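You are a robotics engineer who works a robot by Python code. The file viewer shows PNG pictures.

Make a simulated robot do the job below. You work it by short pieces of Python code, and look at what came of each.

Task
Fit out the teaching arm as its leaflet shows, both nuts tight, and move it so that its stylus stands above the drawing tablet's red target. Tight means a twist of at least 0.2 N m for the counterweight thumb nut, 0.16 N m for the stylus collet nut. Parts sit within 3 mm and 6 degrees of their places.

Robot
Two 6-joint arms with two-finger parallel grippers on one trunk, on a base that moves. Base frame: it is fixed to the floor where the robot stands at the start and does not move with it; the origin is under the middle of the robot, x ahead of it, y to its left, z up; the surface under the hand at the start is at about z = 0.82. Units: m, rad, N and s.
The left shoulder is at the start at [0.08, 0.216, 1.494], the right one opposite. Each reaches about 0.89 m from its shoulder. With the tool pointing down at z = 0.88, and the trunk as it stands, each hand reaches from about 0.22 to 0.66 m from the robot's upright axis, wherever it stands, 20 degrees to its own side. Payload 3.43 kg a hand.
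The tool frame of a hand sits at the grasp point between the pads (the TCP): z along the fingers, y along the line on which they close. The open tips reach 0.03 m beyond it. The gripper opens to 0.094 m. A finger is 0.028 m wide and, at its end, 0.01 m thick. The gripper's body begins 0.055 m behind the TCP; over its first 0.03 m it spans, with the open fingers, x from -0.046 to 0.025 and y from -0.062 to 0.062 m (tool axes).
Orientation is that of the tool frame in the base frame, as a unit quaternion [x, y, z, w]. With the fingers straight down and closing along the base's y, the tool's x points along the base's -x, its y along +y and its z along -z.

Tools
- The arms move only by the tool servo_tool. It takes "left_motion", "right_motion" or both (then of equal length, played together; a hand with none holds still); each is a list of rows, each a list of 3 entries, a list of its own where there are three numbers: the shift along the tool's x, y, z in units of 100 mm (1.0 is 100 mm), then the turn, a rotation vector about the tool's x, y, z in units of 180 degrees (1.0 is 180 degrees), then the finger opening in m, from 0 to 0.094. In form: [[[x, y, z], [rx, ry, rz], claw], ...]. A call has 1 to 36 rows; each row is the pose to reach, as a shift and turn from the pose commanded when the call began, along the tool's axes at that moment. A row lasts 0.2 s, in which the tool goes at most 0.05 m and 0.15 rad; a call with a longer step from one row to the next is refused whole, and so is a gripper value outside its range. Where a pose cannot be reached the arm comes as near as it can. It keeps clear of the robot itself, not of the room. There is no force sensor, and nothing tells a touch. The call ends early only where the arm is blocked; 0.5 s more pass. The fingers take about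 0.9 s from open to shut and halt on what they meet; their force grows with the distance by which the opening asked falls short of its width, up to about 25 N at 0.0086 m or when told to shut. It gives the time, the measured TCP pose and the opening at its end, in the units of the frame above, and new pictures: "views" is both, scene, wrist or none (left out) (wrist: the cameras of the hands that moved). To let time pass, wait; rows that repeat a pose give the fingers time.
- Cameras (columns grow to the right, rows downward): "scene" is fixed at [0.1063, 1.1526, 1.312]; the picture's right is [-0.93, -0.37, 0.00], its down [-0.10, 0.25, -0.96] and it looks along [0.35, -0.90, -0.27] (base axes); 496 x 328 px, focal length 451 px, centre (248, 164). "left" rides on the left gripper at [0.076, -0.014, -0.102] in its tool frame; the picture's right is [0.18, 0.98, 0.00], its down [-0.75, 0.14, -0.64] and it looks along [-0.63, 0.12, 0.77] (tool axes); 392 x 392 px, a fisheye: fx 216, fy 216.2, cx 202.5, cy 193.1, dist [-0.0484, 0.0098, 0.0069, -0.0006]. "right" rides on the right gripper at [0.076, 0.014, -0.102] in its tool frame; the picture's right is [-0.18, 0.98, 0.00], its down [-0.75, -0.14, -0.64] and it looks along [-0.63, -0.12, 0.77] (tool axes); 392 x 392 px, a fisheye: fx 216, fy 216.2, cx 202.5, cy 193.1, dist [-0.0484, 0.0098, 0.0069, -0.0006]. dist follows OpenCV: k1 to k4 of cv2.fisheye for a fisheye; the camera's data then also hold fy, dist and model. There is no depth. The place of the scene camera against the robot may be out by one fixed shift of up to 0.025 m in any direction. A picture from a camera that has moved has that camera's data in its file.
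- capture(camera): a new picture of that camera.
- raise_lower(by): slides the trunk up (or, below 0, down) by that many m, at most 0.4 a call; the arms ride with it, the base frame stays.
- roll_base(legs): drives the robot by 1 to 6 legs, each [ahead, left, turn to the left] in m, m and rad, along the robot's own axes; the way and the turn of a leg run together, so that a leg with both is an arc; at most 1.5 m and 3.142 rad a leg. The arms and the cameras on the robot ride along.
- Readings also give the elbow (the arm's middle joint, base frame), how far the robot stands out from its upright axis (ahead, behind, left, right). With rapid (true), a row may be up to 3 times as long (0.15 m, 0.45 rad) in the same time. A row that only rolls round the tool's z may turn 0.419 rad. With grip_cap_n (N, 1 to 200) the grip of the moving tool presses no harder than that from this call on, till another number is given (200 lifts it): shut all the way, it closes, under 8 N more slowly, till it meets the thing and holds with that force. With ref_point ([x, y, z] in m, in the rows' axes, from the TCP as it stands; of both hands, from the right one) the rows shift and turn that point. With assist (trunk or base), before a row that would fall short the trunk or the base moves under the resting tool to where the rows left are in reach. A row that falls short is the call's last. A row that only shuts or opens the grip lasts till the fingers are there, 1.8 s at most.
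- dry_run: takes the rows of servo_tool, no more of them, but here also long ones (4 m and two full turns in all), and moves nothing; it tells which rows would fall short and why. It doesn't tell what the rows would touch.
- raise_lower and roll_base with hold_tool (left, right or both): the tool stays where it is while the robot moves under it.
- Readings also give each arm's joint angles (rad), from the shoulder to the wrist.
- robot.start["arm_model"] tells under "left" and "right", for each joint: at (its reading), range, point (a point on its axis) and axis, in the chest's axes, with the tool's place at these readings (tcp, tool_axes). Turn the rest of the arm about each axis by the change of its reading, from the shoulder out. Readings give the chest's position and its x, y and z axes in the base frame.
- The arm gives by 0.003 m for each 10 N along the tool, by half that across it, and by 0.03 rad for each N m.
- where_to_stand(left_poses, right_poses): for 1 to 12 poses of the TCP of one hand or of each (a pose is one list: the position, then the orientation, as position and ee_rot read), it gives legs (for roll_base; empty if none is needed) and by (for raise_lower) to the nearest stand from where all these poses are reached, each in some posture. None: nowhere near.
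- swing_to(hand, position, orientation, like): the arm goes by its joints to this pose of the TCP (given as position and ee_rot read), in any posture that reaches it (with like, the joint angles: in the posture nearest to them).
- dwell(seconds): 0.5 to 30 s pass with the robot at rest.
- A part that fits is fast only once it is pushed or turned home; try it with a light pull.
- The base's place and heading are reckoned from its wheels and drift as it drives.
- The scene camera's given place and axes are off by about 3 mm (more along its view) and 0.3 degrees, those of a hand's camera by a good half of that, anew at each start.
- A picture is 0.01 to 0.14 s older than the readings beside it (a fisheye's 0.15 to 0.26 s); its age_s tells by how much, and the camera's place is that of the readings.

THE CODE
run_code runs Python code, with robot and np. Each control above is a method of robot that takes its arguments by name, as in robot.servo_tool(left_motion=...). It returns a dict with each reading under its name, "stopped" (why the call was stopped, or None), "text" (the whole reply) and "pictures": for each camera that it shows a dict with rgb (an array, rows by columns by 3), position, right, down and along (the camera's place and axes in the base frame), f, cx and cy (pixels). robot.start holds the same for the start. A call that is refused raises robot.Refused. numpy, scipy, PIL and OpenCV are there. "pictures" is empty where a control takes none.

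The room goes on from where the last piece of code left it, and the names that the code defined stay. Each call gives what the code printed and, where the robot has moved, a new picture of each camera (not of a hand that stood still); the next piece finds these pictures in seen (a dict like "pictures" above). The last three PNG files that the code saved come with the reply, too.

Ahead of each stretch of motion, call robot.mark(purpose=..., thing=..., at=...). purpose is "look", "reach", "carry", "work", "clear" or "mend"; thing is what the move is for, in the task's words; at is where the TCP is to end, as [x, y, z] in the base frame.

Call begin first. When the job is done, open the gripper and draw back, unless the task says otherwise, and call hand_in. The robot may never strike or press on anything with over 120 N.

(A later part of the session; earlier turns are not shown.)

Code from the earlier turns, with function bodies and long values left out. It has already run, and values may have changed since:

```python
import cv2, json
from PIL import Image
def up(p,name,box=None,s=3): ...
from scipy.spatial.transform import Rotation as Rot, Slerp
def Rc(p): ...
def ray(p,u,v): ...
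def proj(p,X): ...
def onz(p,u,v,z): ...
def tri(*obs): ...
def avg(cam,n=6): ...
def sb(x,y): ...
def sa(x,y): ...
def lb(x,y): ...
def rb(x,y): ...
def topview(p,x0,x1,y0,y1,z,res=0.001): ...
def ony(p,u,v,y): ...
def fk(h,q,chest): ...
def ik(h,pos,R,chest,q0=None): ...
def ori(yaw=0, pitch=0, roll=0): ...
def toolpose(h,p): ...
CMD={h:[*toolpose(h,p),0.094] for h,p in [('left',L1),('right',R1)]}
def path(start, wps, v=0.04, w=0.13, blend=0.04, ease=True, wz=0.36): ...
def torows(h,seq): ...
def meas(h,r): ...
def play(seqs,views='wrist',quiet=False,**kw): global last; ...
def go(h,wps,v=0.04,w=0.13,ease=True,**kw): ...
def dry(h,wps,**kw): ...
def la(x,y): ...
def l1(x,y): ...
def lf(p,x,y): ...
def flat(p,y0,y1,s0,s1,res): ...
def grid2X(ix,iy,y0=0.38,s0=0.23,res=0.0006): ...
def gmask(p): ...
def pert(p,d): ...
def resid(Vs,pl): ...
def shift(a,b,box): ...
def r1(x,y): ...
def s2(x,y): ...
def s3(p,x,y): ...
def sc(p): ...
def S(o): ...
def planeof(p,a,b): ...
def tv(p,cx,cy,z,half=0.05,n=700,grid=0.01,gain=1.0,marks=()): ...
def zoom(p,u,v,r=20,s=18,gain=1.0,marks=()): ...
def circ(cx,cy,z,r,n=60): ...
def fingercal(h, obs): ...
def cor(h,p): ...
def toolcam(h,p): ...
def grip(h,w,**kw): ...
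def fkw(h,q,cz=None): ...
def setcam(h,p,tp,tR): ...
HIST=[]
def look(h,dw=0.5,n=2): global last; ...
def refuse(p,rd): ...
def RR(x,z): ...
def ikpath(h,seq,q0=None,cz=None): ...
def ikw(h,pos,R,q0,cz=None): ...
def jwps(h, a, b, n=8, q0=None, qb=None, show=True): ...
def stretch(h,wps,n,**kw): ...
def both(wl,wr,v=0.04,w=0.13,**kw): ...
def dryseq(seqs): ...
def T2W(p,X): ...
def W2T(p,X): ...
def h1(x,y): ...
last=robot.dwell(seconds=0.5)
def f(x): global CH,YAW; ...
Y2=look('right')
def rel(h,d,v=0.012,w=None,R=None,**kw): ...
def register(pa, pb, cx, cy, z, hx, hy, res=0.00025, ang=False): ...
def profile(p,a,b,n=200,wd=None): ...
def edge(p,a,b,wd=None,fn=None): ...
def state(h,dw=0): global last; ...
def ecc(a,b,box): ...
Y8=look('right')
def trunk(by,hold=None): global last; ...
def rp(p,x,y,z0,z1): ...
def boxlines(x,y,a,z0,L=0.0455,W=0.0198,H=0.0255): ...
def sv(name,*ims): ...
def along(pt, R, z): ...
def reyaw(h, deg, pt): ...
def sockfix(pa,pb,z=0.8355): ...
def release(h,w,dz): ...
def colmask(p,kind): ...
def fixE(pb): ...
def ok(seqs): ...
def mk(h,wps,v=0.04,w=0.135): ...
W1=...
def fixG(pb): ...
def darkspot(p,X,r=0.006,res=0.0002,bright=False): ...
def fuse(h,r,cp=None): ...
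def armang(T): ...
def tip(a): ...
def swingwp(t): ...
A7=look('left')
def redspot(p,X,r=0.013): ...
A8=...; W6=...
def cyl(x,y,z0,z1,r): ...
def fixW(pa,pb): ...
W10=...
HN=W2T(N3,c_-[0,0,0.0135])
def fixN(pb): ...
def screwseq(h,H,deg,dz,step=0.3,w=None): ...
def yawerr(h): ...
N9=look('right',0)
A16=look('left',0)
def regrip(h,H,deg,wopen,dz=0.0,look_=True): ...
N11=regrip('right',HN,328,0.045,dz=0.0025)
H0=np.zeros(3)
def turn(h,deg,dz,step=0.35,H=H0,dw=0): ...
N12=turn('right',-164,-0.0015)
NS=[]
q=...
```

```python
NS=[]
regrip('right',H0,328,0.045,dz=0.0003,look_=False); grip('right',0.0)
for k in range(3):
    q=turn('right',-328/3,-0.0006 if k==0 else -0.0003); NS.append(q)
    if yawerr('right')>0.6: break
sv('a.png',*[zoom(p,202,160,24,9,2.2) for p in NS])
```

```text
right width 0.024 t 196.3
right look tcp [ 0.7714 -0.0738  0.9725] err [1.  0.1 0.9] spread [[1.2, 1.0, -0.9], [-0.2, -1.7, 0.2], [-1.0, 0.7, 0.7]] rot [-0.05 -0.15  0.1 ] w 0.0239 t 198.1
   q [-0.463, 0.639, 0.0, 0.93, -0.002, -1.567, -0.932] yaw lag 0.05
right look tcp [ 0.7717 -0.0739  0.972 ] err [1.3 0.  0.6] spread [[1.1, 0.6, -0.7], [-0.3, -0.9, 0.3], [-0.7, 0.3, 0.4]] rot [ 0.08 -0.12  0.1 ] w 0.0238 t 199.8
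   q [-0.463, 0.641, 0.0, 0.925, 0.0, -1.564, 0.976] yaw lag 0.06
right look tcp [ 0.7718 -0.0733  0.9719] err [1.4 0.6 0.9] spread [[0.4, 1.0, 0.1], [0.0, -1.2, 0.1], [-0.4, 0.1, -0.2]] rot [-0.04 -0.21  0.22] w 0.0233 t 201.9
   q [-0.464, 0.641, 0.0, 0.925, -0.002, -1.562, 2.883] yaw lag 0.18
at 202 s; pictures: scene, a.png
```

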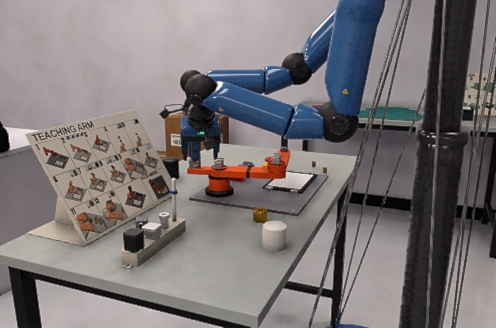

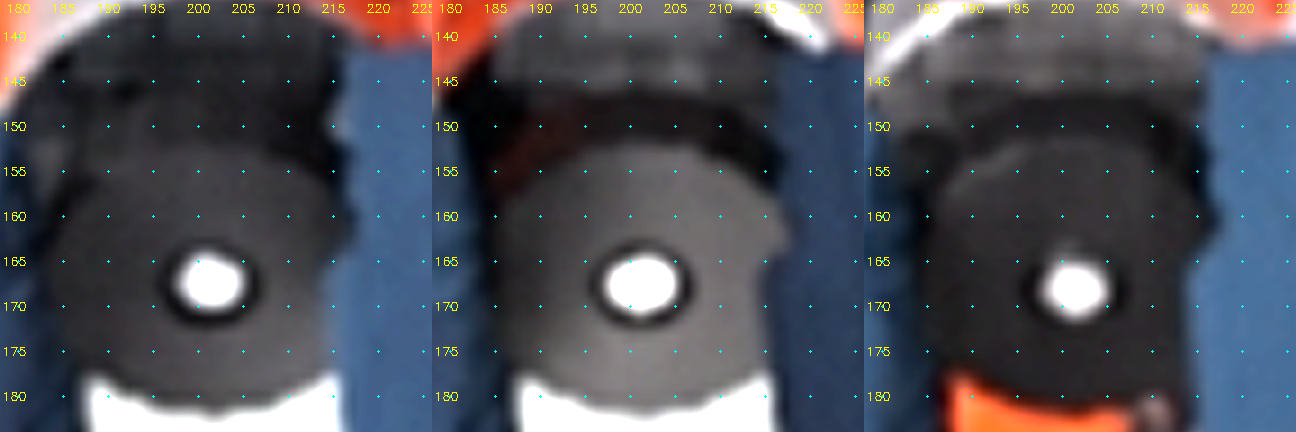

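```python
NS=[NS[-1]]
regrip('right',H0,180,0.045,dz=0.0,look_=False); grip('right',0.0); NS.append(look('right',0)); print(last['right_joint angles'],yawerr('right'))
for k in range(2):
    q=turn('right',-35,0,step=0.2); NS.append(q)
sv('a.png',*[zoom(p,202,164,22,8.5,2.2) for p in NS])
```

```text
right width 0.0233 t 206.9
right look tcp [ 0.7709 -0.0746  0.972 ] err [ 0.5 -0.7  1. ] spread [[-0.0, 0.2, 0.1], [0.1, -0.4, 0.0], [-0.1, 0.2, -0.1]] rot [-0.01  0.03  0.22] w 0.0233 t 206.9
[-0.463, 0.641, 0.0, 0.925, 0.0, -1.566, -0.26] 0.22872617193538367
right look tcp [ 0.7704 -0.0741  0.9721] err [-0.  -0.2  1. ] spread [[0.5, 0.2, -0.4], [0.7, -1.0, -0.0], [-1.3, 0.8, 0.4]] rot [0.23 0.19 0.31] w 0.0233 t 208.2
   q [-0.461, 0.641, 0.0, 0.925, 0.005, -1.566, 0.347] yaw lag 0.29
right look tcp [ 0.7698 -0.0745  0.9716] err [-0.6 -0.6  0.6] spread [[0.5, 0.2, -0.1], [0.9, -0.8, -0.1], [-1.3, 0.6, 0.2]] rot [ 0.41 -0.08  0.4 ] w 0.0233 t 209.3
   q [-0.461, 0.635, 0.0, 0.934, 0.005, -1.564, 0.956] yaw lag 0.39
at 209 s; pictures: scene, right, a.png
```

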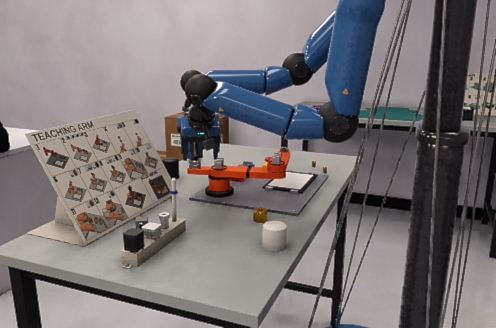

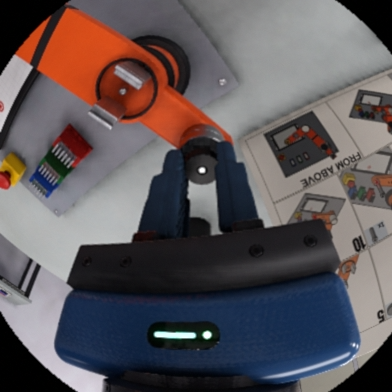

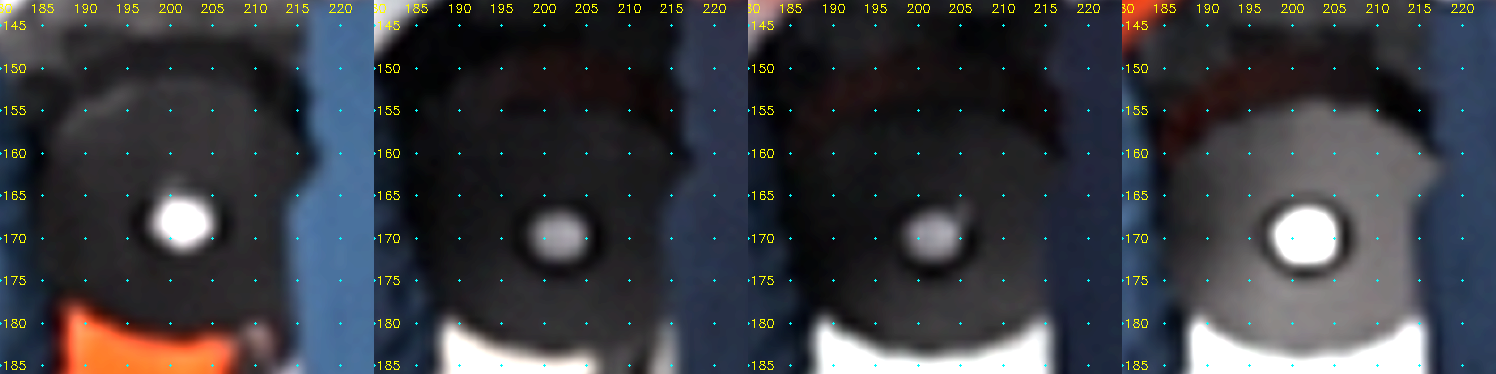

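```python
NS=[NS[-1]]
for k in range(2):
    q=turn('right',-30,0,step=0.2); NS.append(q)
    if yawerr('right')>0.9: break
sv('a.png',*[zoom(p,202,164,22,11,2.2) for p in NS])
print([register(N9,p,0.697,-0.094,0.914,0.027,0.027) for p in NS])
```

```text
right look tcp [ 0.771  -0.0735  0.9714] err [0.6 0.4 0.4] spread [[-0.2, -0.4, 0.0], [0.6, -0.9, 0.2], [-0.4, 1.2, -0.2]] rot [ 0.48 -0.1   0.35] w 0.0233 t 210.5
   q [-0.461, 0.639, 0.0, 0.927, 0.007, -1.56, 1.482] yaw lag 0.28
right look tcp [ 0.772  -0.0736  0.9714] err [1.6 0.3 0.3] spread [[1.1, 0.8, -1.1], [-0.2, -1.1, 0.0], [-1.0, 0.3, 1.0]] rot [ 0.37 -0.07  0.22] w 0.0233 t 211.6
   q [-0.461, 0.641, 0.0, 0.923, 0.005, -1.56, 2.007] yaw lag 0.19
[(array([-1.57, -7.41]), 0.501), (array([ 0.08, -7.27]), 0.35), (array([ 0.39, -7.35]), 0.334)]
at 212 s; pictures: scene, right, a.png
```

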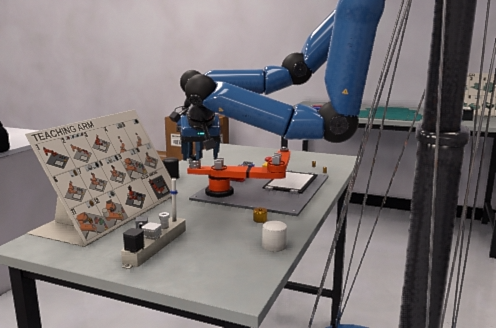

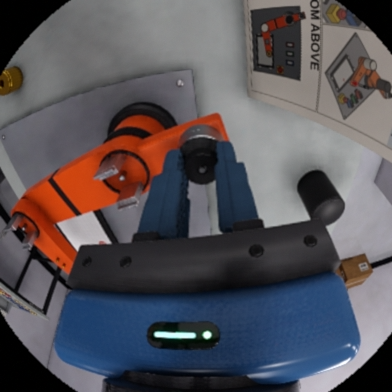

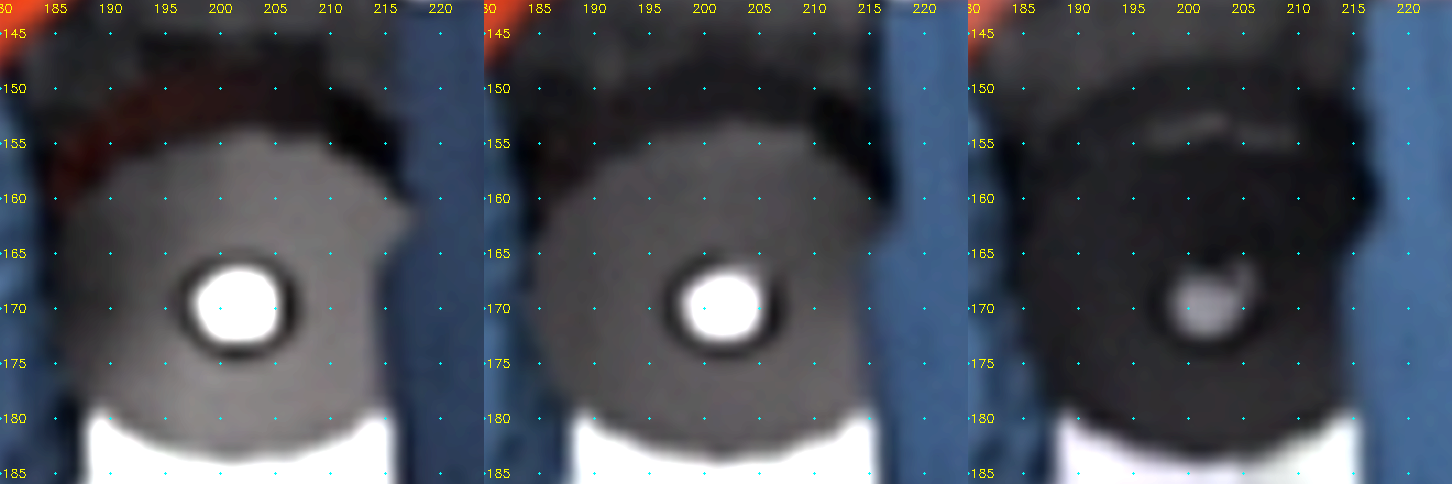

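```python
RS=[p for p in HIST if p['h']=='right'][-11:]
def outline(p,cx=201.7):
    g=p['rgb'].astype(np.float32).mean(-1); out=[]
    for u in range(190,214):
        col=g[174:190,u]; lo=col[:2].mean(); hi=col[-3:].mean(); out.append(174-0.5+np.sum(np.clip((hi-col)/(hi-lo),0,1)))
    return np.array(out)
import matplotlib; matplotlib.use('Agg'); import matplotlib.pyplot as plt
fig,ax=plt.subplots(figsize=(10,9))
for i,p in enumerate(RS):
    o=outline(p); u=np.arange(24); r_=o-np.polyval(np.polyfit(u,o,4),u); ax.plot(r_+i*0.5,'.-'); ax.text(24,i*0.5,'t%.0f w%.4f y%.0f'%(p['r']['time_s'],p['w'],np.degrees(p['r']['right_joint angles'][6])))
ax.set_xlim(0,30); plt.savefig('a.png'); plt.close()
sv('b.png',*[zoom(p,202,166,20,7,2.2) for p in RS[-5:]])
```

```text
Traceback (most recent call last):
  File "code102", line 8, in <module>
    import matplotlib; matplotlib.use('Agg'); import matplotlib.pyplot as plt
    ^^^^^^^^^^^^^^^^^
ModuleNotFoundError: No module named 'matplotlib'
at 212 s; pictures: none, as the robot has not moved
```

```python
im=np.full((900,1000,3),255,np.uint8)
for i,p in enumerate(RS):
    o=outline(p); u=np.arange(24); r_=o-np.polyval(np.polyfit(u,o,4),u)
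    cv2.polylines(im,[np.stack([20+u*30,50+i*78+r_*130],1).astype(np.int32)],False,(200,0,0),2,cv2.LINE_AA)
    cv2.putText(im,'t%.0f w%.4f q%.0f'%(p['r']['time_s'],p['w'],np.degrees(p['r']['right_joint angles'][6])),(740,55+i*78),0,0.6,(0,0,0),1)
Image.fromarray(im).save('a.png')
sv('b.png',*[zoom(p,202,166,20,7,2.2) for p in RS[-5:]])
```

```text
at 212 s; pictures: a.png, b.png
```

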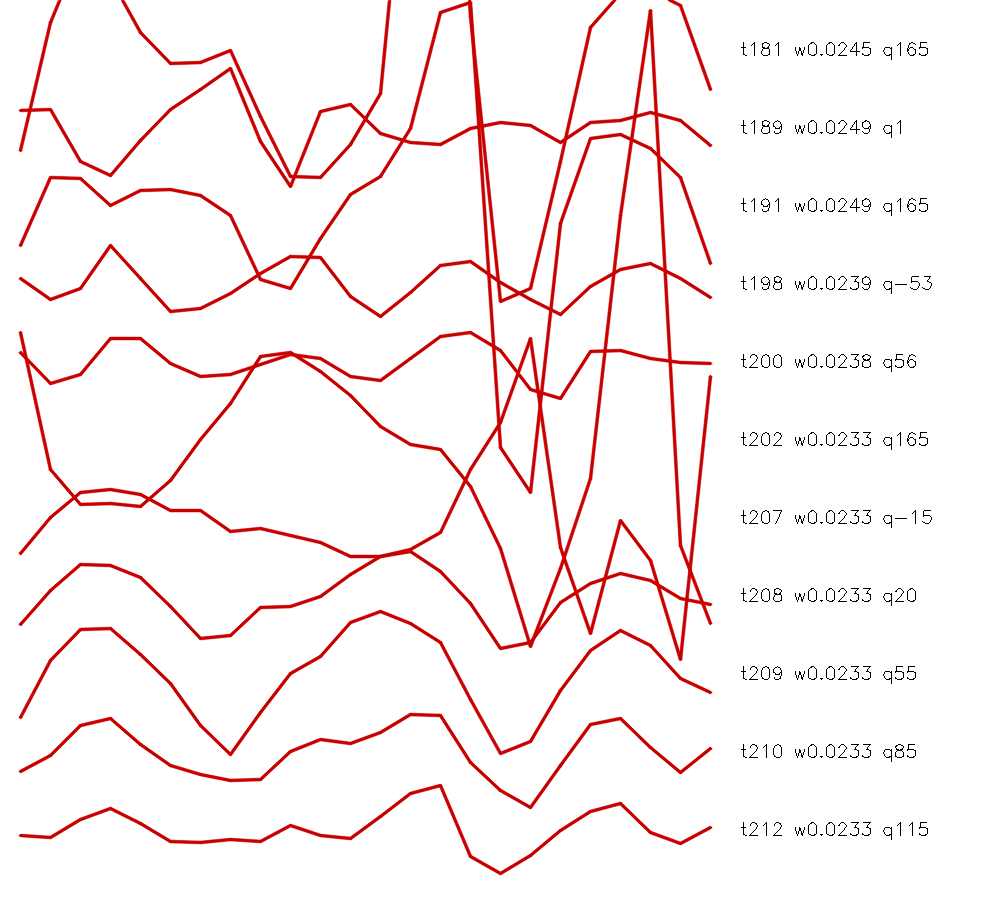

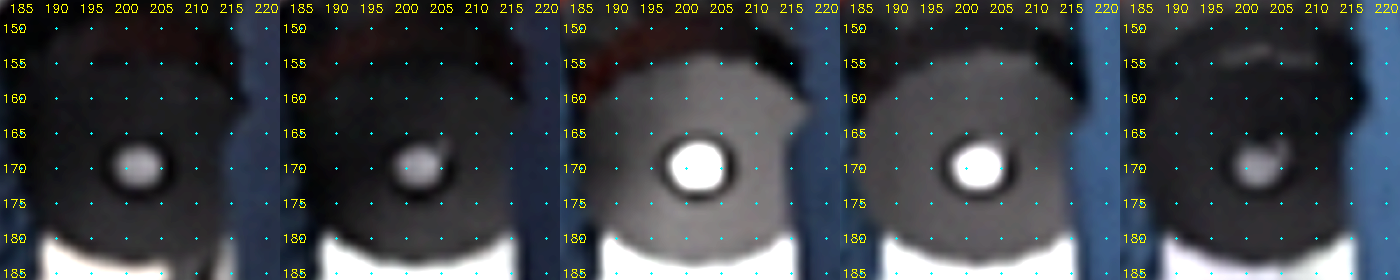

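```python
q=turn('right',-50,-0.0003,step=0.25); A17=look('left',0)
sv('a.png',zoom(q,202,160,26,13,2.2),zoom(A17,194,170,14,24,1.6),zoom(A16,194,170,14,24,1.6))
```

```text
right look tcp [ 0.7729 -0.074   0.971 ] err [ 2.5 -0.1  0.3] spread [[0.5, 0.5, -0.5], [-0.4, -1.1, 0.6], [-0.0, 0.6, -0.1]] rot [ 0.2  -0.22  0.43] w 0.0233 t 212.9
   q [-0.461, 0.642, 0.0, 0.922, 0.002, -1.559, 2.876] yaw lag 0.41
left look tcp [0.6612 0.1009 1.0194] err [ 1.2  0.9 -0.6] spread [[-0.1, -0.1, 0.0], [-0.4, -0.9, -0.0], [0.5, 1.0, 0.0]] rot [-0.12 -0.3   0.11] w 0.0703 t 212.9
at 213 s; pictures: scene, right
```

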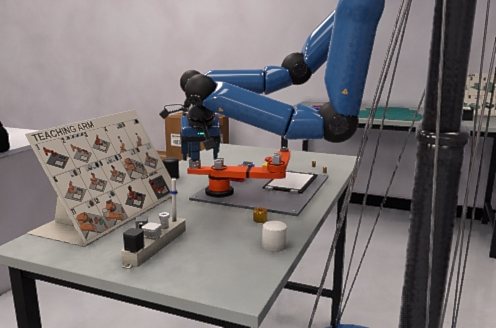

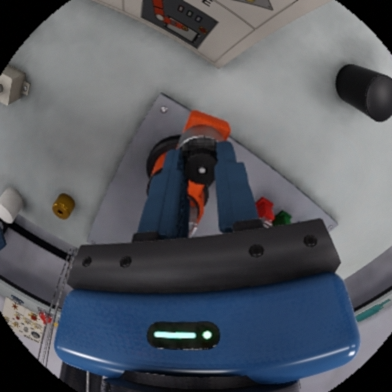

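```python
EQ=[p for p in HIST if p['h']=='right' and p['r']['right_joint angles'][6]>2.8]; print([(p['r']['time_s'],p['tp'][2].round(4)) for p in EQ])
sv('a.png',*[zoom(p,202,168,18,10,2.2) for p in EQ])
sv('b.png',zoom(A17,194,170,14,24,1.6),zoom(A16,194,170,14,24,1.6))
def studpos(p):
    g=p['rgb'].astype(np.float32).mean(-1); w=np.clip(g[160:177,194:210]-110,0,None); ys,xs=np.mgrid[160:177,194:210]
    col=g[176:190,192:198].mean(1); lo=col[0]; hi=col[-3:].mean()
    return ((w*xs).sum()/w.sum()).round(2),((w*ys).sum()/w.sum()).round(2),(175.5+np.clip((hi-col)/(hi-lo),0,1).sum()).round(2)
for p in EQ: a=studpos(p); print(p['r']['time_s'],a,round(a[2]-a[1],2))
```

```text
[(171.8, np.float64(0.9765)), (181.4, np.float64(0.9743)), (191.0, np.float64(0.9732)), (201.9, np.float64(0.9719)), (212.9, np.float64(0.971))]
171.8 (np.float64(200.82), np.float64(165.85), np.float32(180.35)) 14.5
181.4 (np.float64(201.43), np.float64(166.14), np.float32(180.52)) 14.38
191.0 (np.float64(201.07), np.float64(167.36), np.float32(181.07)) 13.71
201.9 (np.float64(201.51), np.float64(168.1), np.float32(181.18)) 13.08
212.9 (np.float64(201.83), np.float64(169.97), np.float32(182.68)) 12.71
at 213 s; pictures: a.png, b.png
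```

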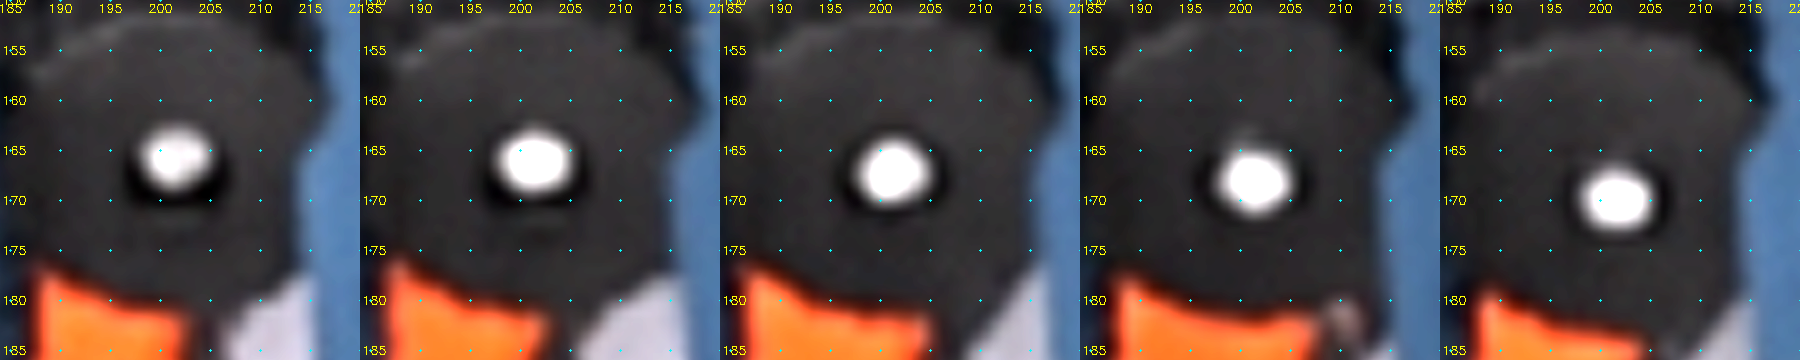

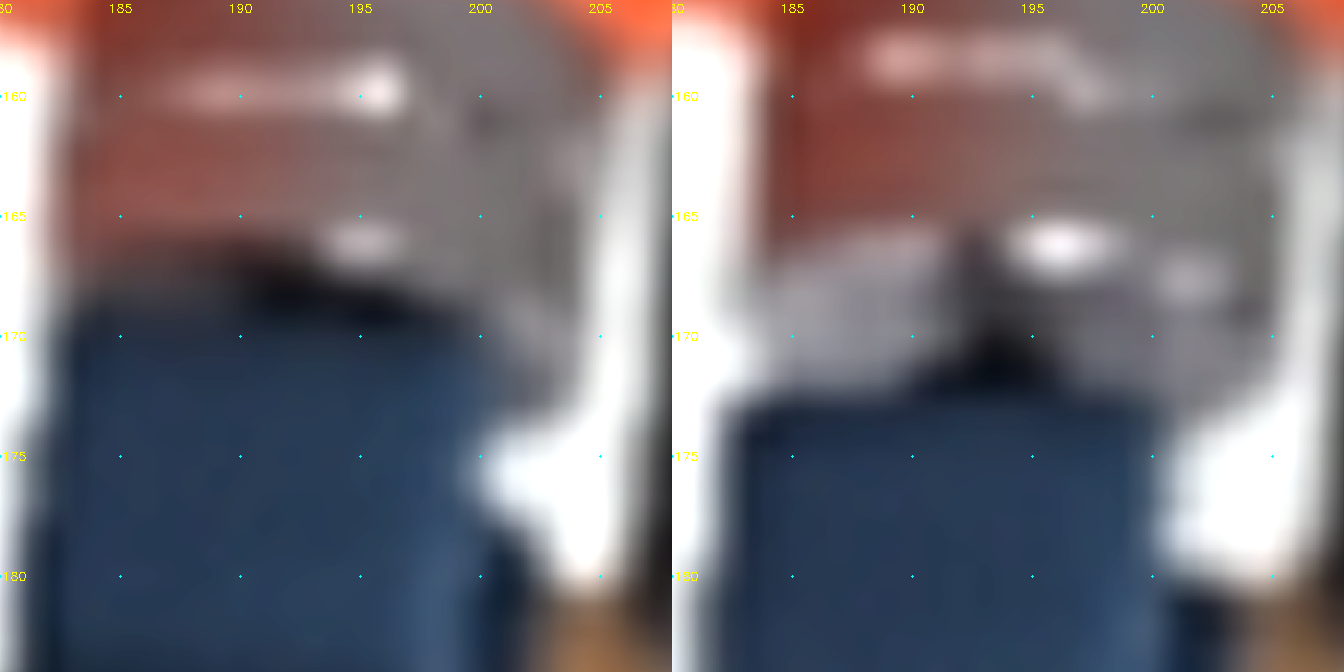

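```python
NS=[]
CMD_shift=CMD['right'][1].T@np.array([0.0007,0.0007,0])
regrip('right',CMD_shift,328,0.045,dz=0.0003,look_=False); grip('right',0.0); print(yawerr('right'))
for k in range(4):
    q=turn('right',-82,-0.0002,step=0.3); NS.append(q)
    if yawerr('right')>0.75: break
sv('a.png',*[zoom(p,202,166,20,10,2.2) for p in NS]); print(studpos(NS[-1]))
```

```text
right width 0.0247 t 218.7
0.2902733716846097
right look tcp [ 0.7722 -0.0746  0.9713] err [ 1.1 -1.4  0.4] spread [[0.1, -0.2, -0.4], [-0.4, -0.6, 0.0], [0.3, 0.8, 0.3]] rot [-0.19  0.14  0.63] w 0.0234 t 220.3
   q [-0.463, 0.646, 0.0, 0.915, -0.002, -1.564, -1.419] yaw lag 0.63
right look tcp [ 0.7734 -0.0735  0.9712] err [ 2.3 -0.3  0.5] spread [[1.3, 0.8, -1.1], [-0.1, -0.5, 0.6], [-1.3, -0.3, 0.5]] rot [-0.12 -0.23  0.32] w 0.0246 t 221.8
   q [-0.464, 0.648, 0.0, 0.913, -0.003, -1.557, 0.019] yaw lag 0.31
right look tcp [ 0.7715 -0.0747  0.9706] err [ 0.4 -1.5  0.1] spread [[-0.2, 0.2, -0.9], [0.1, -0.5, -0.5], [0.2, 0.3, 1.4]] rot [-0.16  0.08  0.48] w 0.0249 t 223.3
   q [-0.463, 0.646, 0.0, 0.911, -0.002, -1.56, 1.445] yaw lag 0.51
right look tcp [ 0.7735 -0.0734  0.9707] err [ 2.4 -0.2  0.4] spread [[1.2, -0.3, -0.5], [-0.6, -0.7, 0.4], [-0.5, 1.0, 0.1]] rot [ 0.03 -0.05  0.87] w 0.0232 t 224.8
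   q [-0.463, 0.649, 0.0, 0.909, 0.0, -1.557, 2.869] yaw lag 0.88
(np.float64(200.13), np.float64(171.0), np.float32(183.29))
at 225 s; pictures: scene, a.png
```

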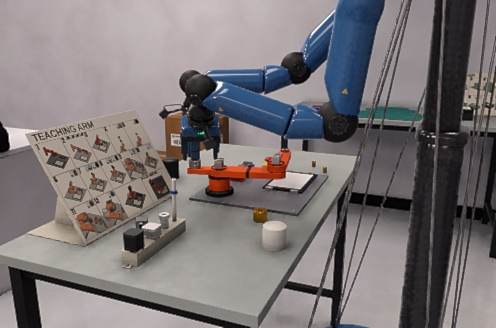

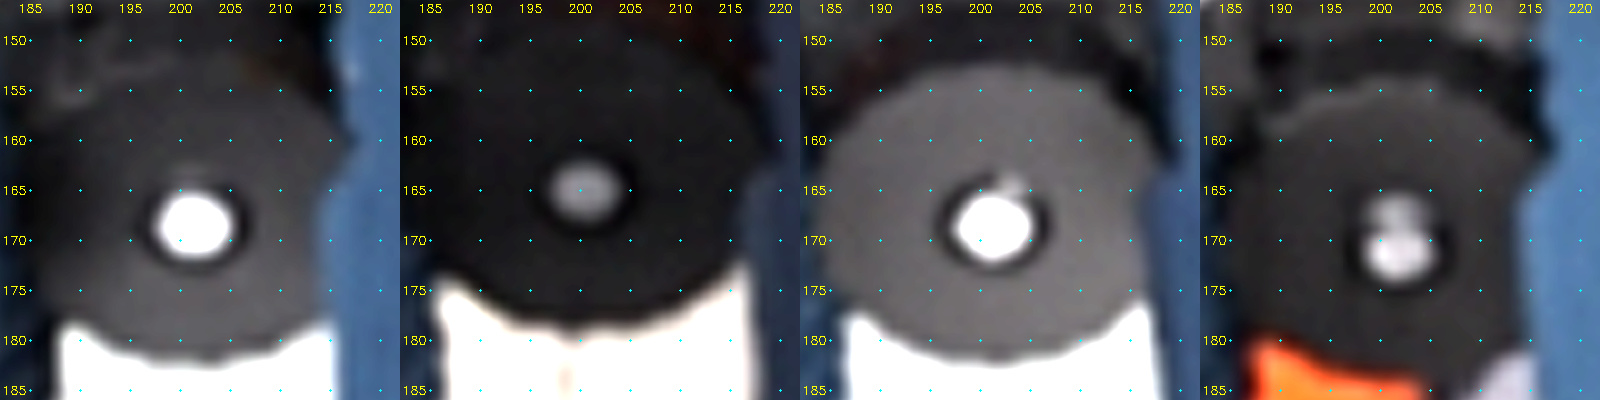

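```python
robot.mark(purpose='clear',thing='counterweight thumb nut',at=[0.772,-0.074,1.0])
grip('right',0.05); N13=look('right',0); print(last['right_joint angles'])
sv('a.png',zoom(N9,191,50,40,11,1.1),zoom(W6,185,36,40,11,1.1))
RS2=[p for p in HIST if p['h']=='right' and 207<p['r']['time_s']<213]
sv('b.png',zoom(RS2[1],125,92,40,11,1.1),zoom(RS2[3],122,178,40,11,1.1))
sv('c.png',zoom(W10,298,34,22,16,1.0),zoom(W1,298,58,22,16,1.0))
```

```text
right width 0.0501 t 225.8
right look tcp [ 0.7734 -0.0742  0.9708] err [ 2.3 -1.   0.6] spread [[-0.4, 0.1, -0.6], [0.0, -0.9, 0.6], [0.4, 0.8, -0.0]] rot [ 0.02 -0.08  0.17] w 0.0501 t 225.8
[-0.461, 0.648, 0.0, 0.911, 0.0, -1.557, 2.88]
at 226 s; pictures: scene, right, a.png, b.png, c.png
```

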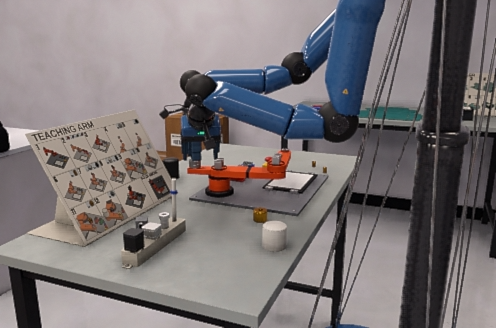

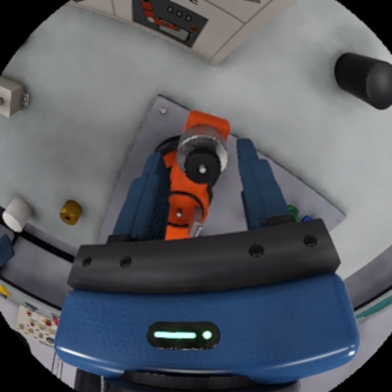

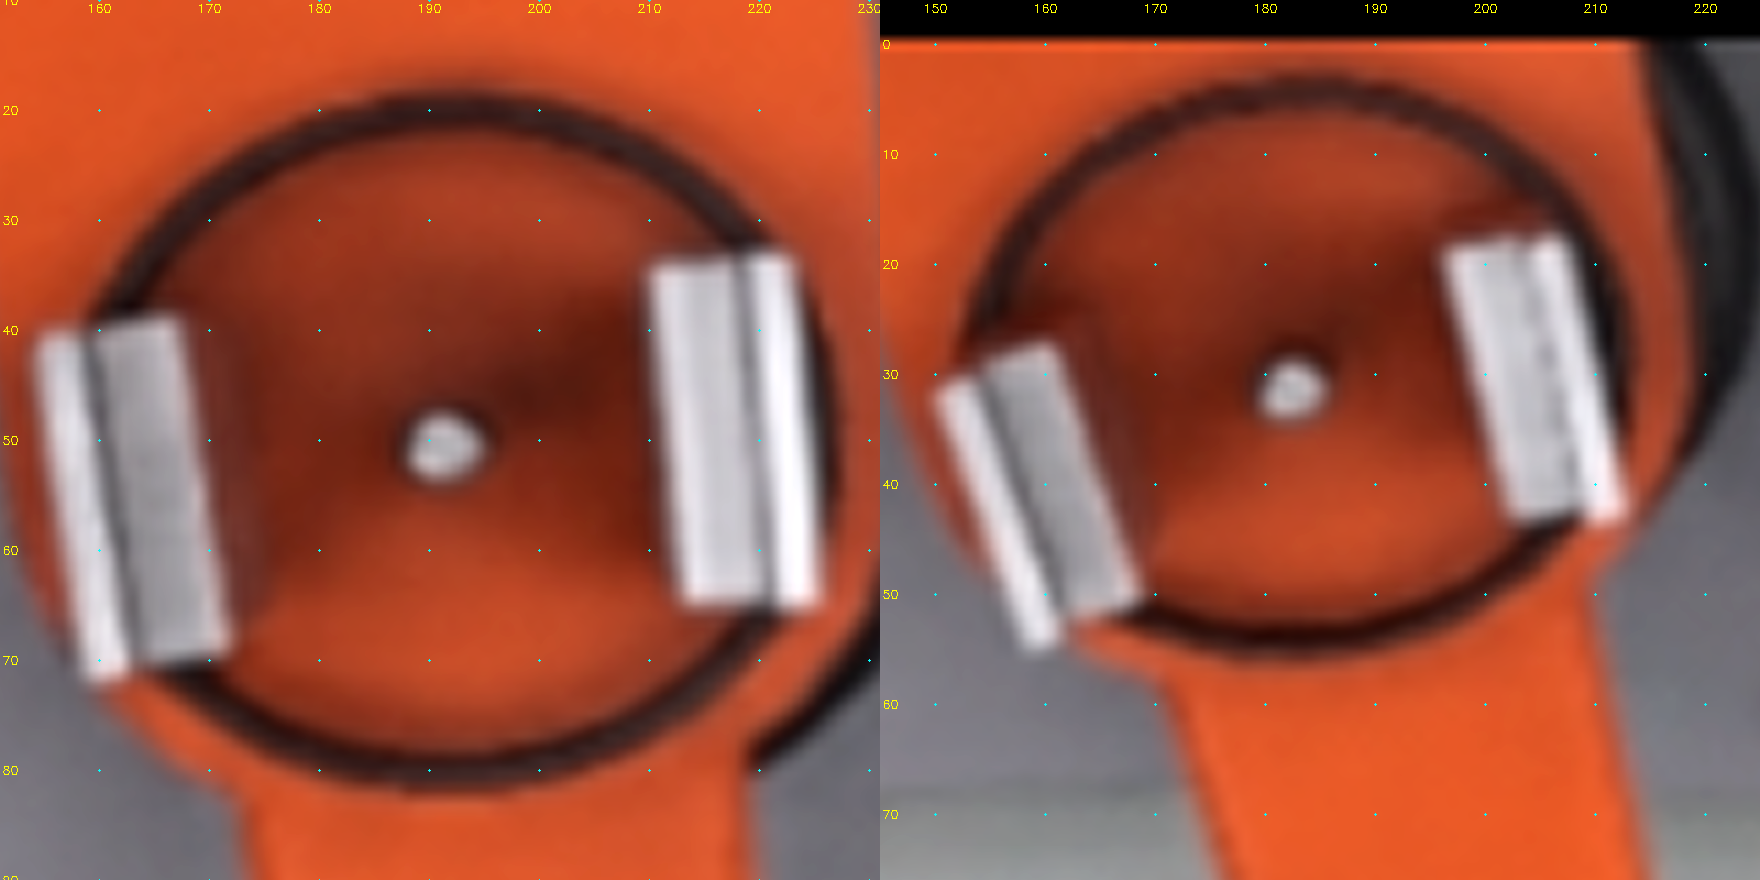

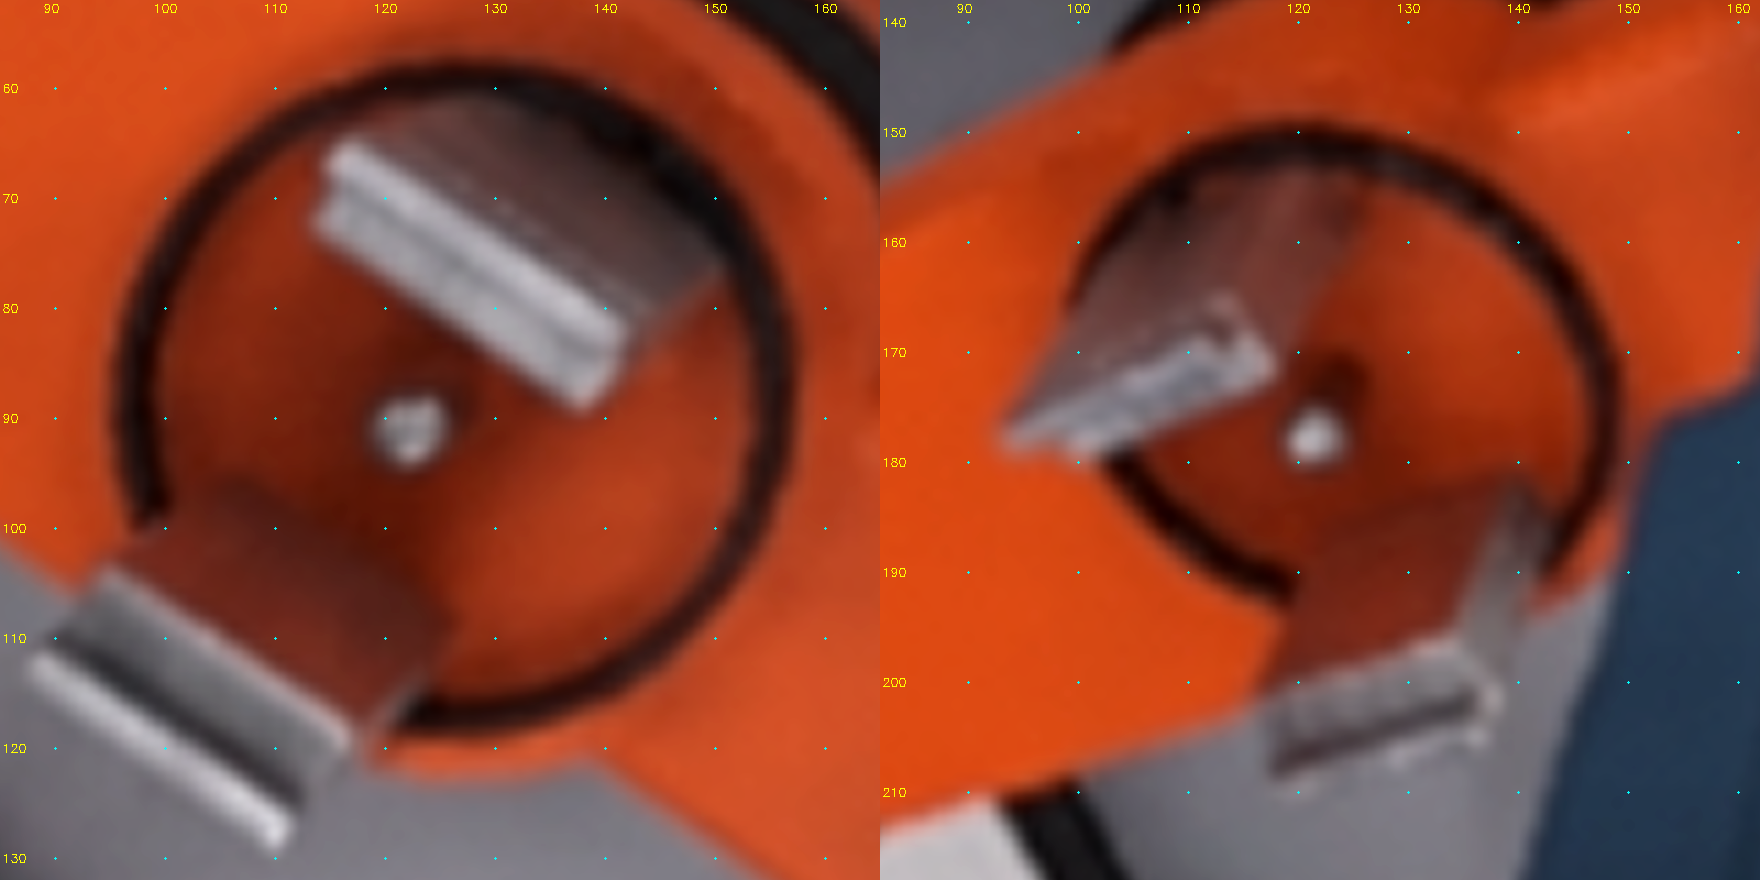

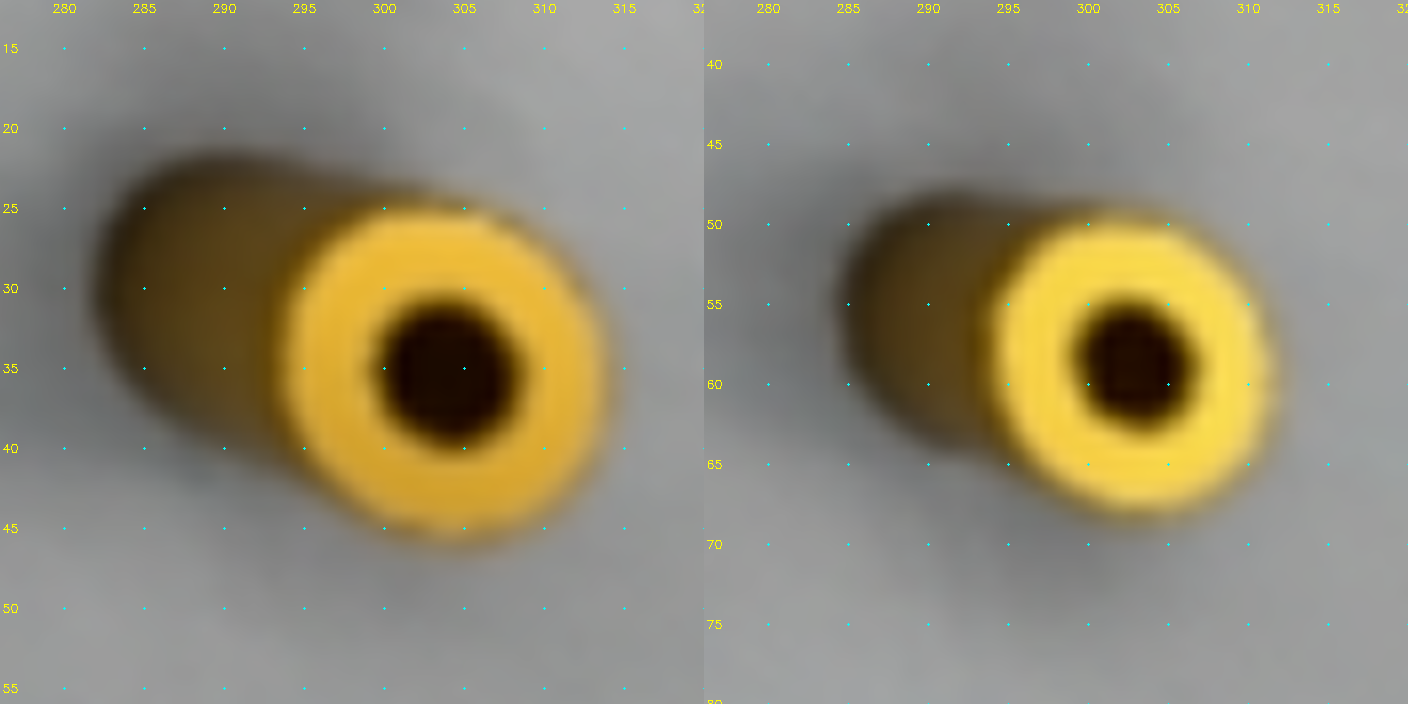

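```python
a,b=RS2[1],RS2[3]
print('pin',tri((N9,191.3,50.6),(a,122.2,91.2),(b,121.3,178)))
c1=[tri((N9,210,34),(a,113,73.5)),tri((N9,212.8,65.3),(a,138.3,89.7),(b,118,171.7)),tri((N9,167.3,38.5),(a,94.7,103)),tri((N9,172.3,69.3),(a,117.3,119),(b,134.7,196))]
c2=[tri((N9,223,32.7),(a,116,64.3)),tri((N9,226,65.3),(a,142.3,82)),tri((N9,153.7,40.5),(a,87,113)),tri((N9,158.8,72.5),(a,110.3,129.7))]
for x in c1+c2: print(x)
print(np.linalg.norm(c1[0][0]-c1[2][0]),np.linalg.norm(c1[1][0]-c1[3][0]),np.linalg.norm(c2[0][0]-c2[2][0]),np.linalg.norm(c1[0][0]-c1[1][0]))
print('coupler',tri((W10,303.8,35.3),(W1,302.9,58.9),(Y8,*proj(Y8,[0.497,-0.535,0.841]))), onz(W10,303.8,35.3,0.841), onz(W1,302.9,58.9,0.841),onz(W10,290.5,30.2,0.821),onz(W1,292,56,0.821))
sv('a.png',tv(N9,0.697,-0.094,0.94,0.035,grid=0.005),tv(W10,0.497,-0.535,0.841,0.02,grid=0.005))
sv('b.png',tv(A7,0.47,-0.50,0.841,0.07),tv(Y2,0.47,-0.50,0.841,0.07))
sv('c.png',zoom(A7,358,195,34,12,1.3),zoom(A8,38,140,26,16,1.3))
```

```text
pin (array([ 0.6956, -0.0873,  0.9234]), [0.0004, 0.0011, 0.0014])
(array([ 0.6828, -0.0758,  0.9382]), [0.0001, 0.0001])
(array([ 0.704 , -0.0724,  0.9378]), [0.0003, 0.0007, 0.0009])
(array([ 0.6867, -0.1014,  0.9372]), [0.0005, 0.0005])
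(array([ 0.7084, -0.0983,  0.9378]), [0.0011, 0.0013, 0.0019])
(array([ 0.681 , -0.0684,  0.9427]), [0.0003, 0.0003])
(array([ 0.7022, -0.0645,  0.944 ]), [0.0003, 0.0003])
(array([ 0.6878, -0.1088,  0.942 ]), [0.0008, 0.0008])
(array([ 0.7092, -0.1045,  0.9442]), [0.0006, 0.0006])
0.025914667661384352 0.026271086768537007 0.04097426021296783 0.021474636201807933
coupler (array([ 0.4969, -0.5344,  0.8417]), [0.0006, 0.0007, 0.0003]) [ 0.49742033 -0.53350124  0.841     ] [ 0.49638286 -0.53465339  0.841     ] [ 0.49634563 -0.53463061  0.821     ] [ 0.49589906 -0.53592256  0.821     ]
at 226 s; pictures: a.png, b.png, c.png
```

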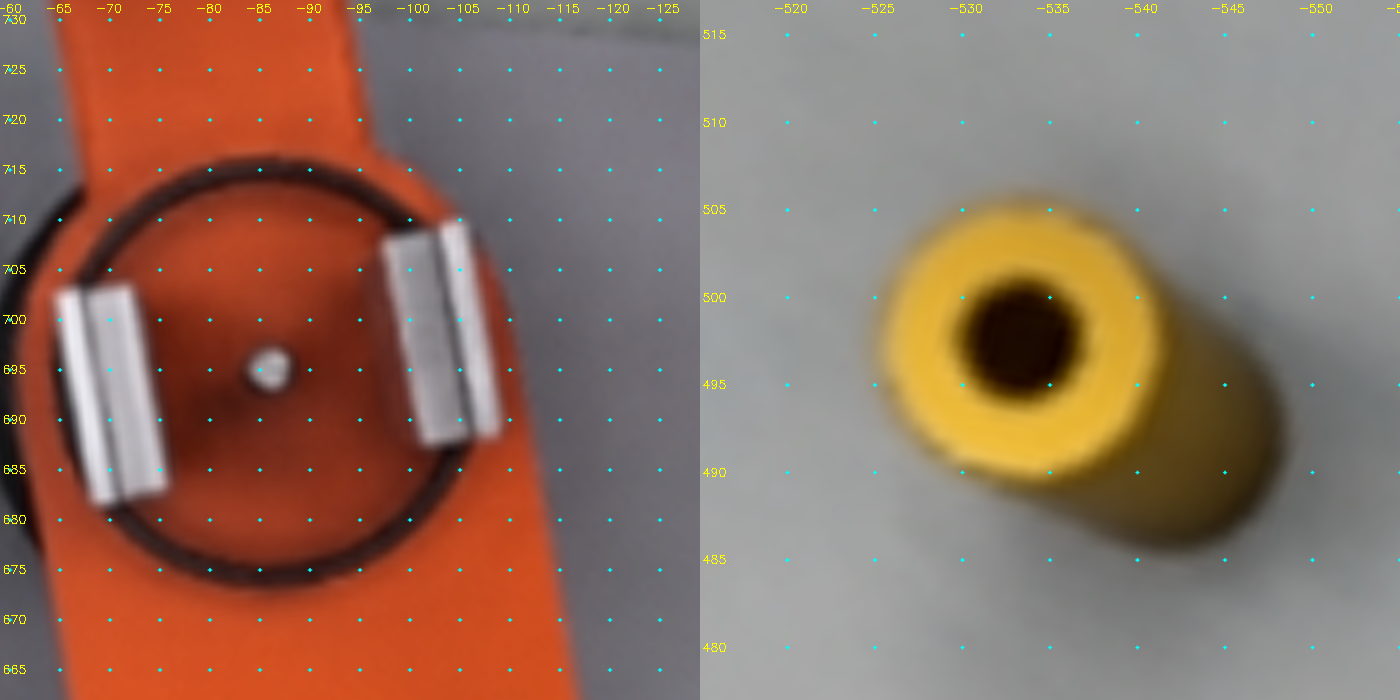

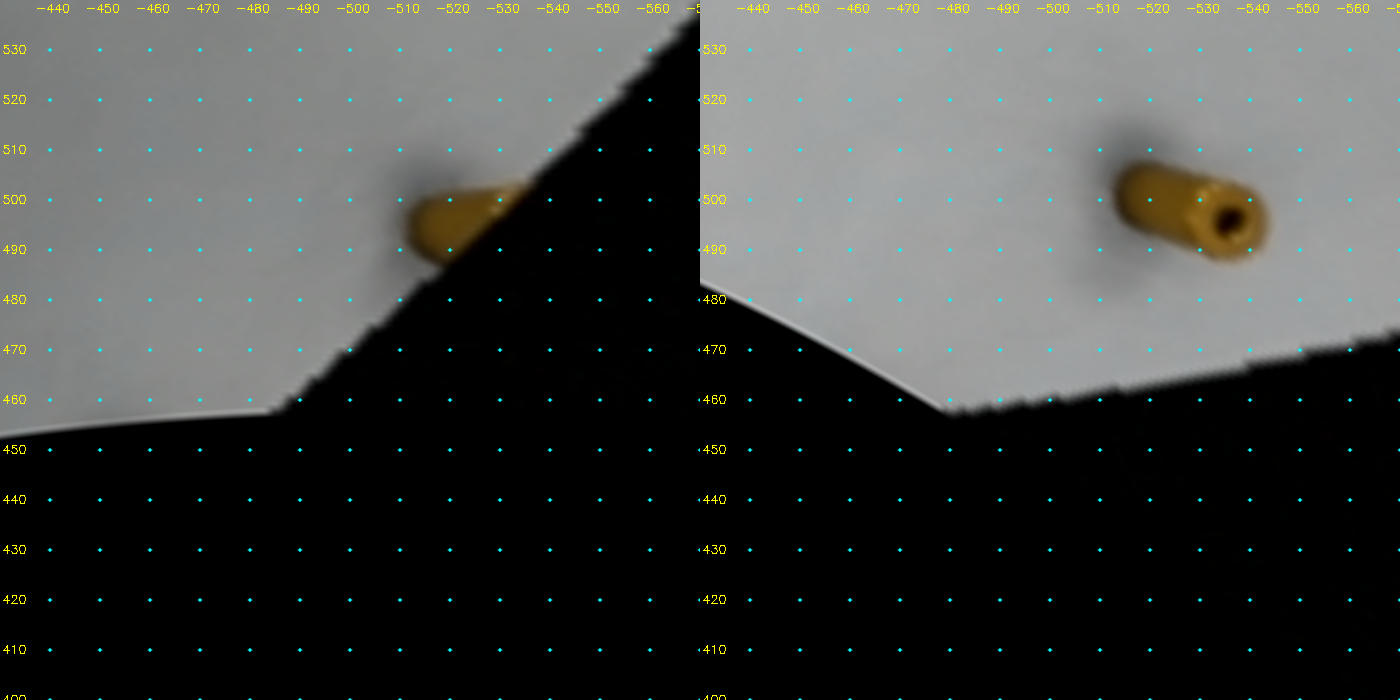

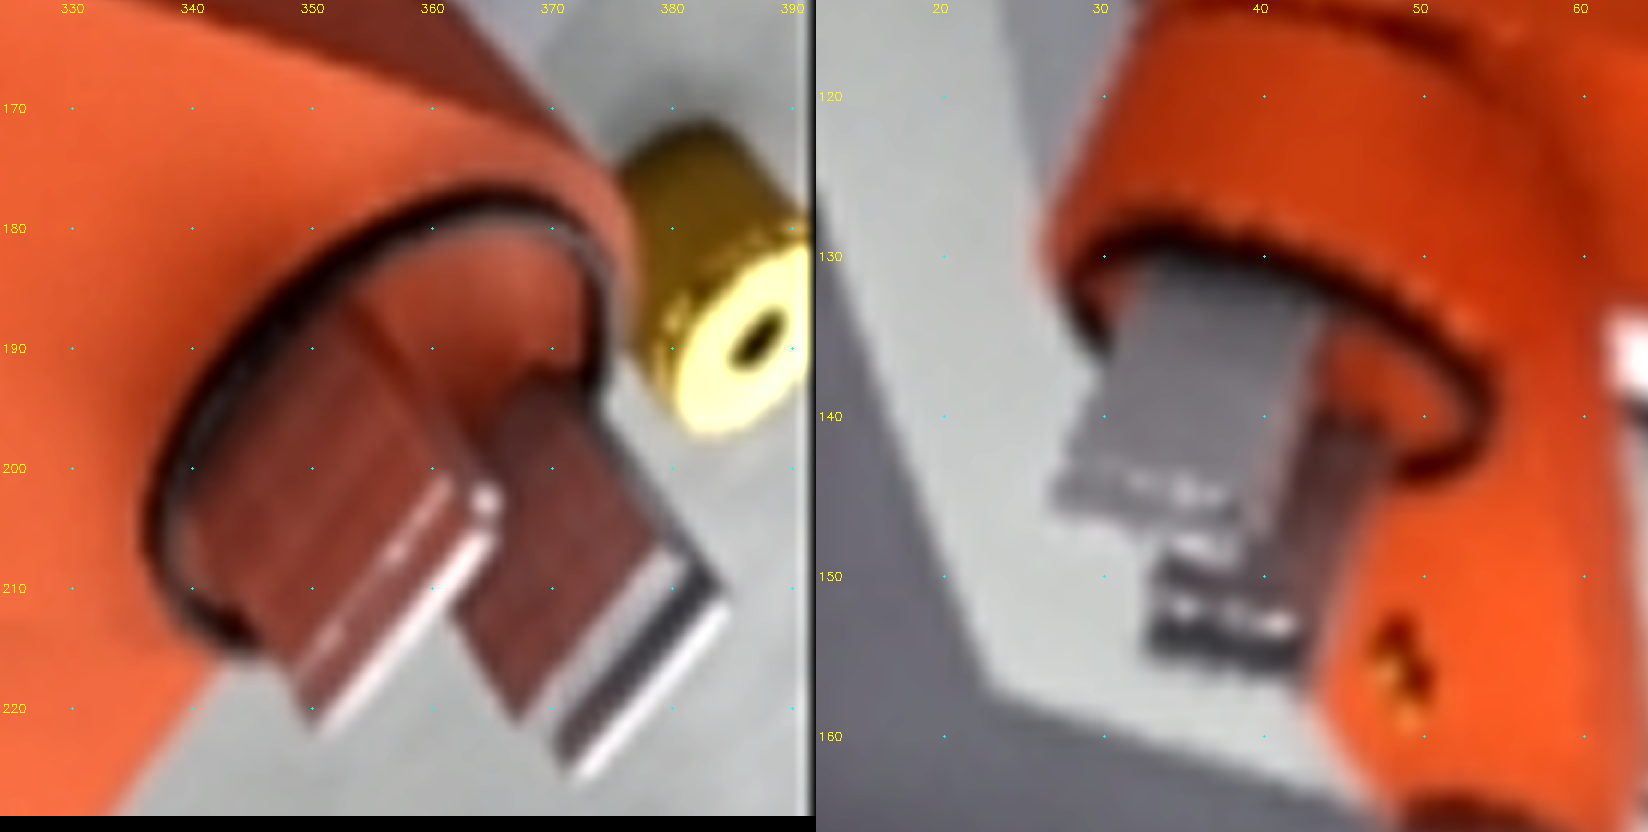

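```python
CORN=np.array([-0.014,0,0.030])
Rc1=ori(-145,-45); c1=np.array([0.4969,-0.5344,0.8417])
gc=c1-[0,0,0.0085]-Rc1@CORN; print(gc)
p,R,_=CMD['right']
up0=(p+[0,0,0.035],R,0.05,0.02)
wp=[up0,([0.74,-0.20,1.005],ori(-139,-10),0.05),([0.60,-0.44,0.96],ori(-143,-36),0.05),(gc+[0,0,0.035],Rc1,0.05,0.03)]
sr=mk('right',wp); print(len(sr),ok({'right':sr+[(gc,Rc1,0.05)]}))
def ikrun(h,seq):
    q=np.array(last[h+'_joint angles'])
    for p,R,w in seq:
        q,e,el=ikw(h,p,R,q); print(np.round(p,3),q,e)
    return q
q=ikrun('right',sr[::2]+[(gc,Rc1,0)])
Rp=ori(-80,-45)
for X in ([0.6953,-0.087,0.97],[0.6953,-0.087,0.926],[0.52,-0.12,0.99],[0.52,-0.12,0.948]): print(ikw('right',np.array(X)-Rp@CORN,Rp,q))
```

```text
[ 0.48763235 -0.54088928  0.8643127 ]
19 True
[ 0.771 -0.073  0.977] [-0.467  0.635  0.     0.953  0.    -1.588  2.889] 0.0
[ 0.766 -0.094  1.004] [-0.434  0.561  0.     1.165  0.008 -1.699  2.857] 0.0
[ 0.747 -0.17   1.005] [-0.293  0.363  0.     1.48   0.056 -1.722  2.726] 0.0
[ 0.716 -0.242  0.997] [-0.125  0.171  0.     1.713  0.137 -1.669  2.587] 0.0
[ 0.676 -0.31   0.984] [ 0.091 -0.006  0.     1.86   0.263 -1.573  2.4  ] 0.0
[ 0.636 -0.378  0.972] [ 0.374 -0.121  0.     1.904  0.436 -1.511  2.133] 0.0
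[ 0.596 -0.441  0.957] [ 0.68  -0.157  0.     1.853  0.608 -1.532  1.839] 0.0
[ 0.555 -0.481  0.936] [ 0.904 -0.165  0.     1.768  0.691 -1.576  1.614] 0.0
[ 0.513 -0.518  0.913] [ 1.117 -0.13   0.     1.64   0.738 -1.641  1.404] 0.0
[ 0.488 -0.541  0.899] [ 1.24  -0.087  0.     1.535  0.752 -1.682  1.282] 0.0
[ 0.488 -0.541  0.864] [ 1.24  -0.057  0.     1.39   0.746 -1.598  1.203] 0.0
(array([-0.186,  0.301,  0.   ,  1.377,  0.788, -1.642,  1.652]), 0.0, array([ 0.22 , -0.189, -0.335]))
(array([-0.186,  0.312,  0.   ,  1.223,  0.786, -1.541,  1.551]), 0.0, array([ 0.224, -0.189, -0.333]))
(array([-0.183, -0.191,  0.   ,  2.019,  0.802, -1.749,  1.758]), 0.0, array([ 0.048, -0.222, -0.363]))
(array([-0.183, -0.199,  0.   ,  1.895,  0.789, -1.656,  1.662]), 0.0, array([ 0.045, -0.222, -0.362]))
at 226 s; pictures: scene
```

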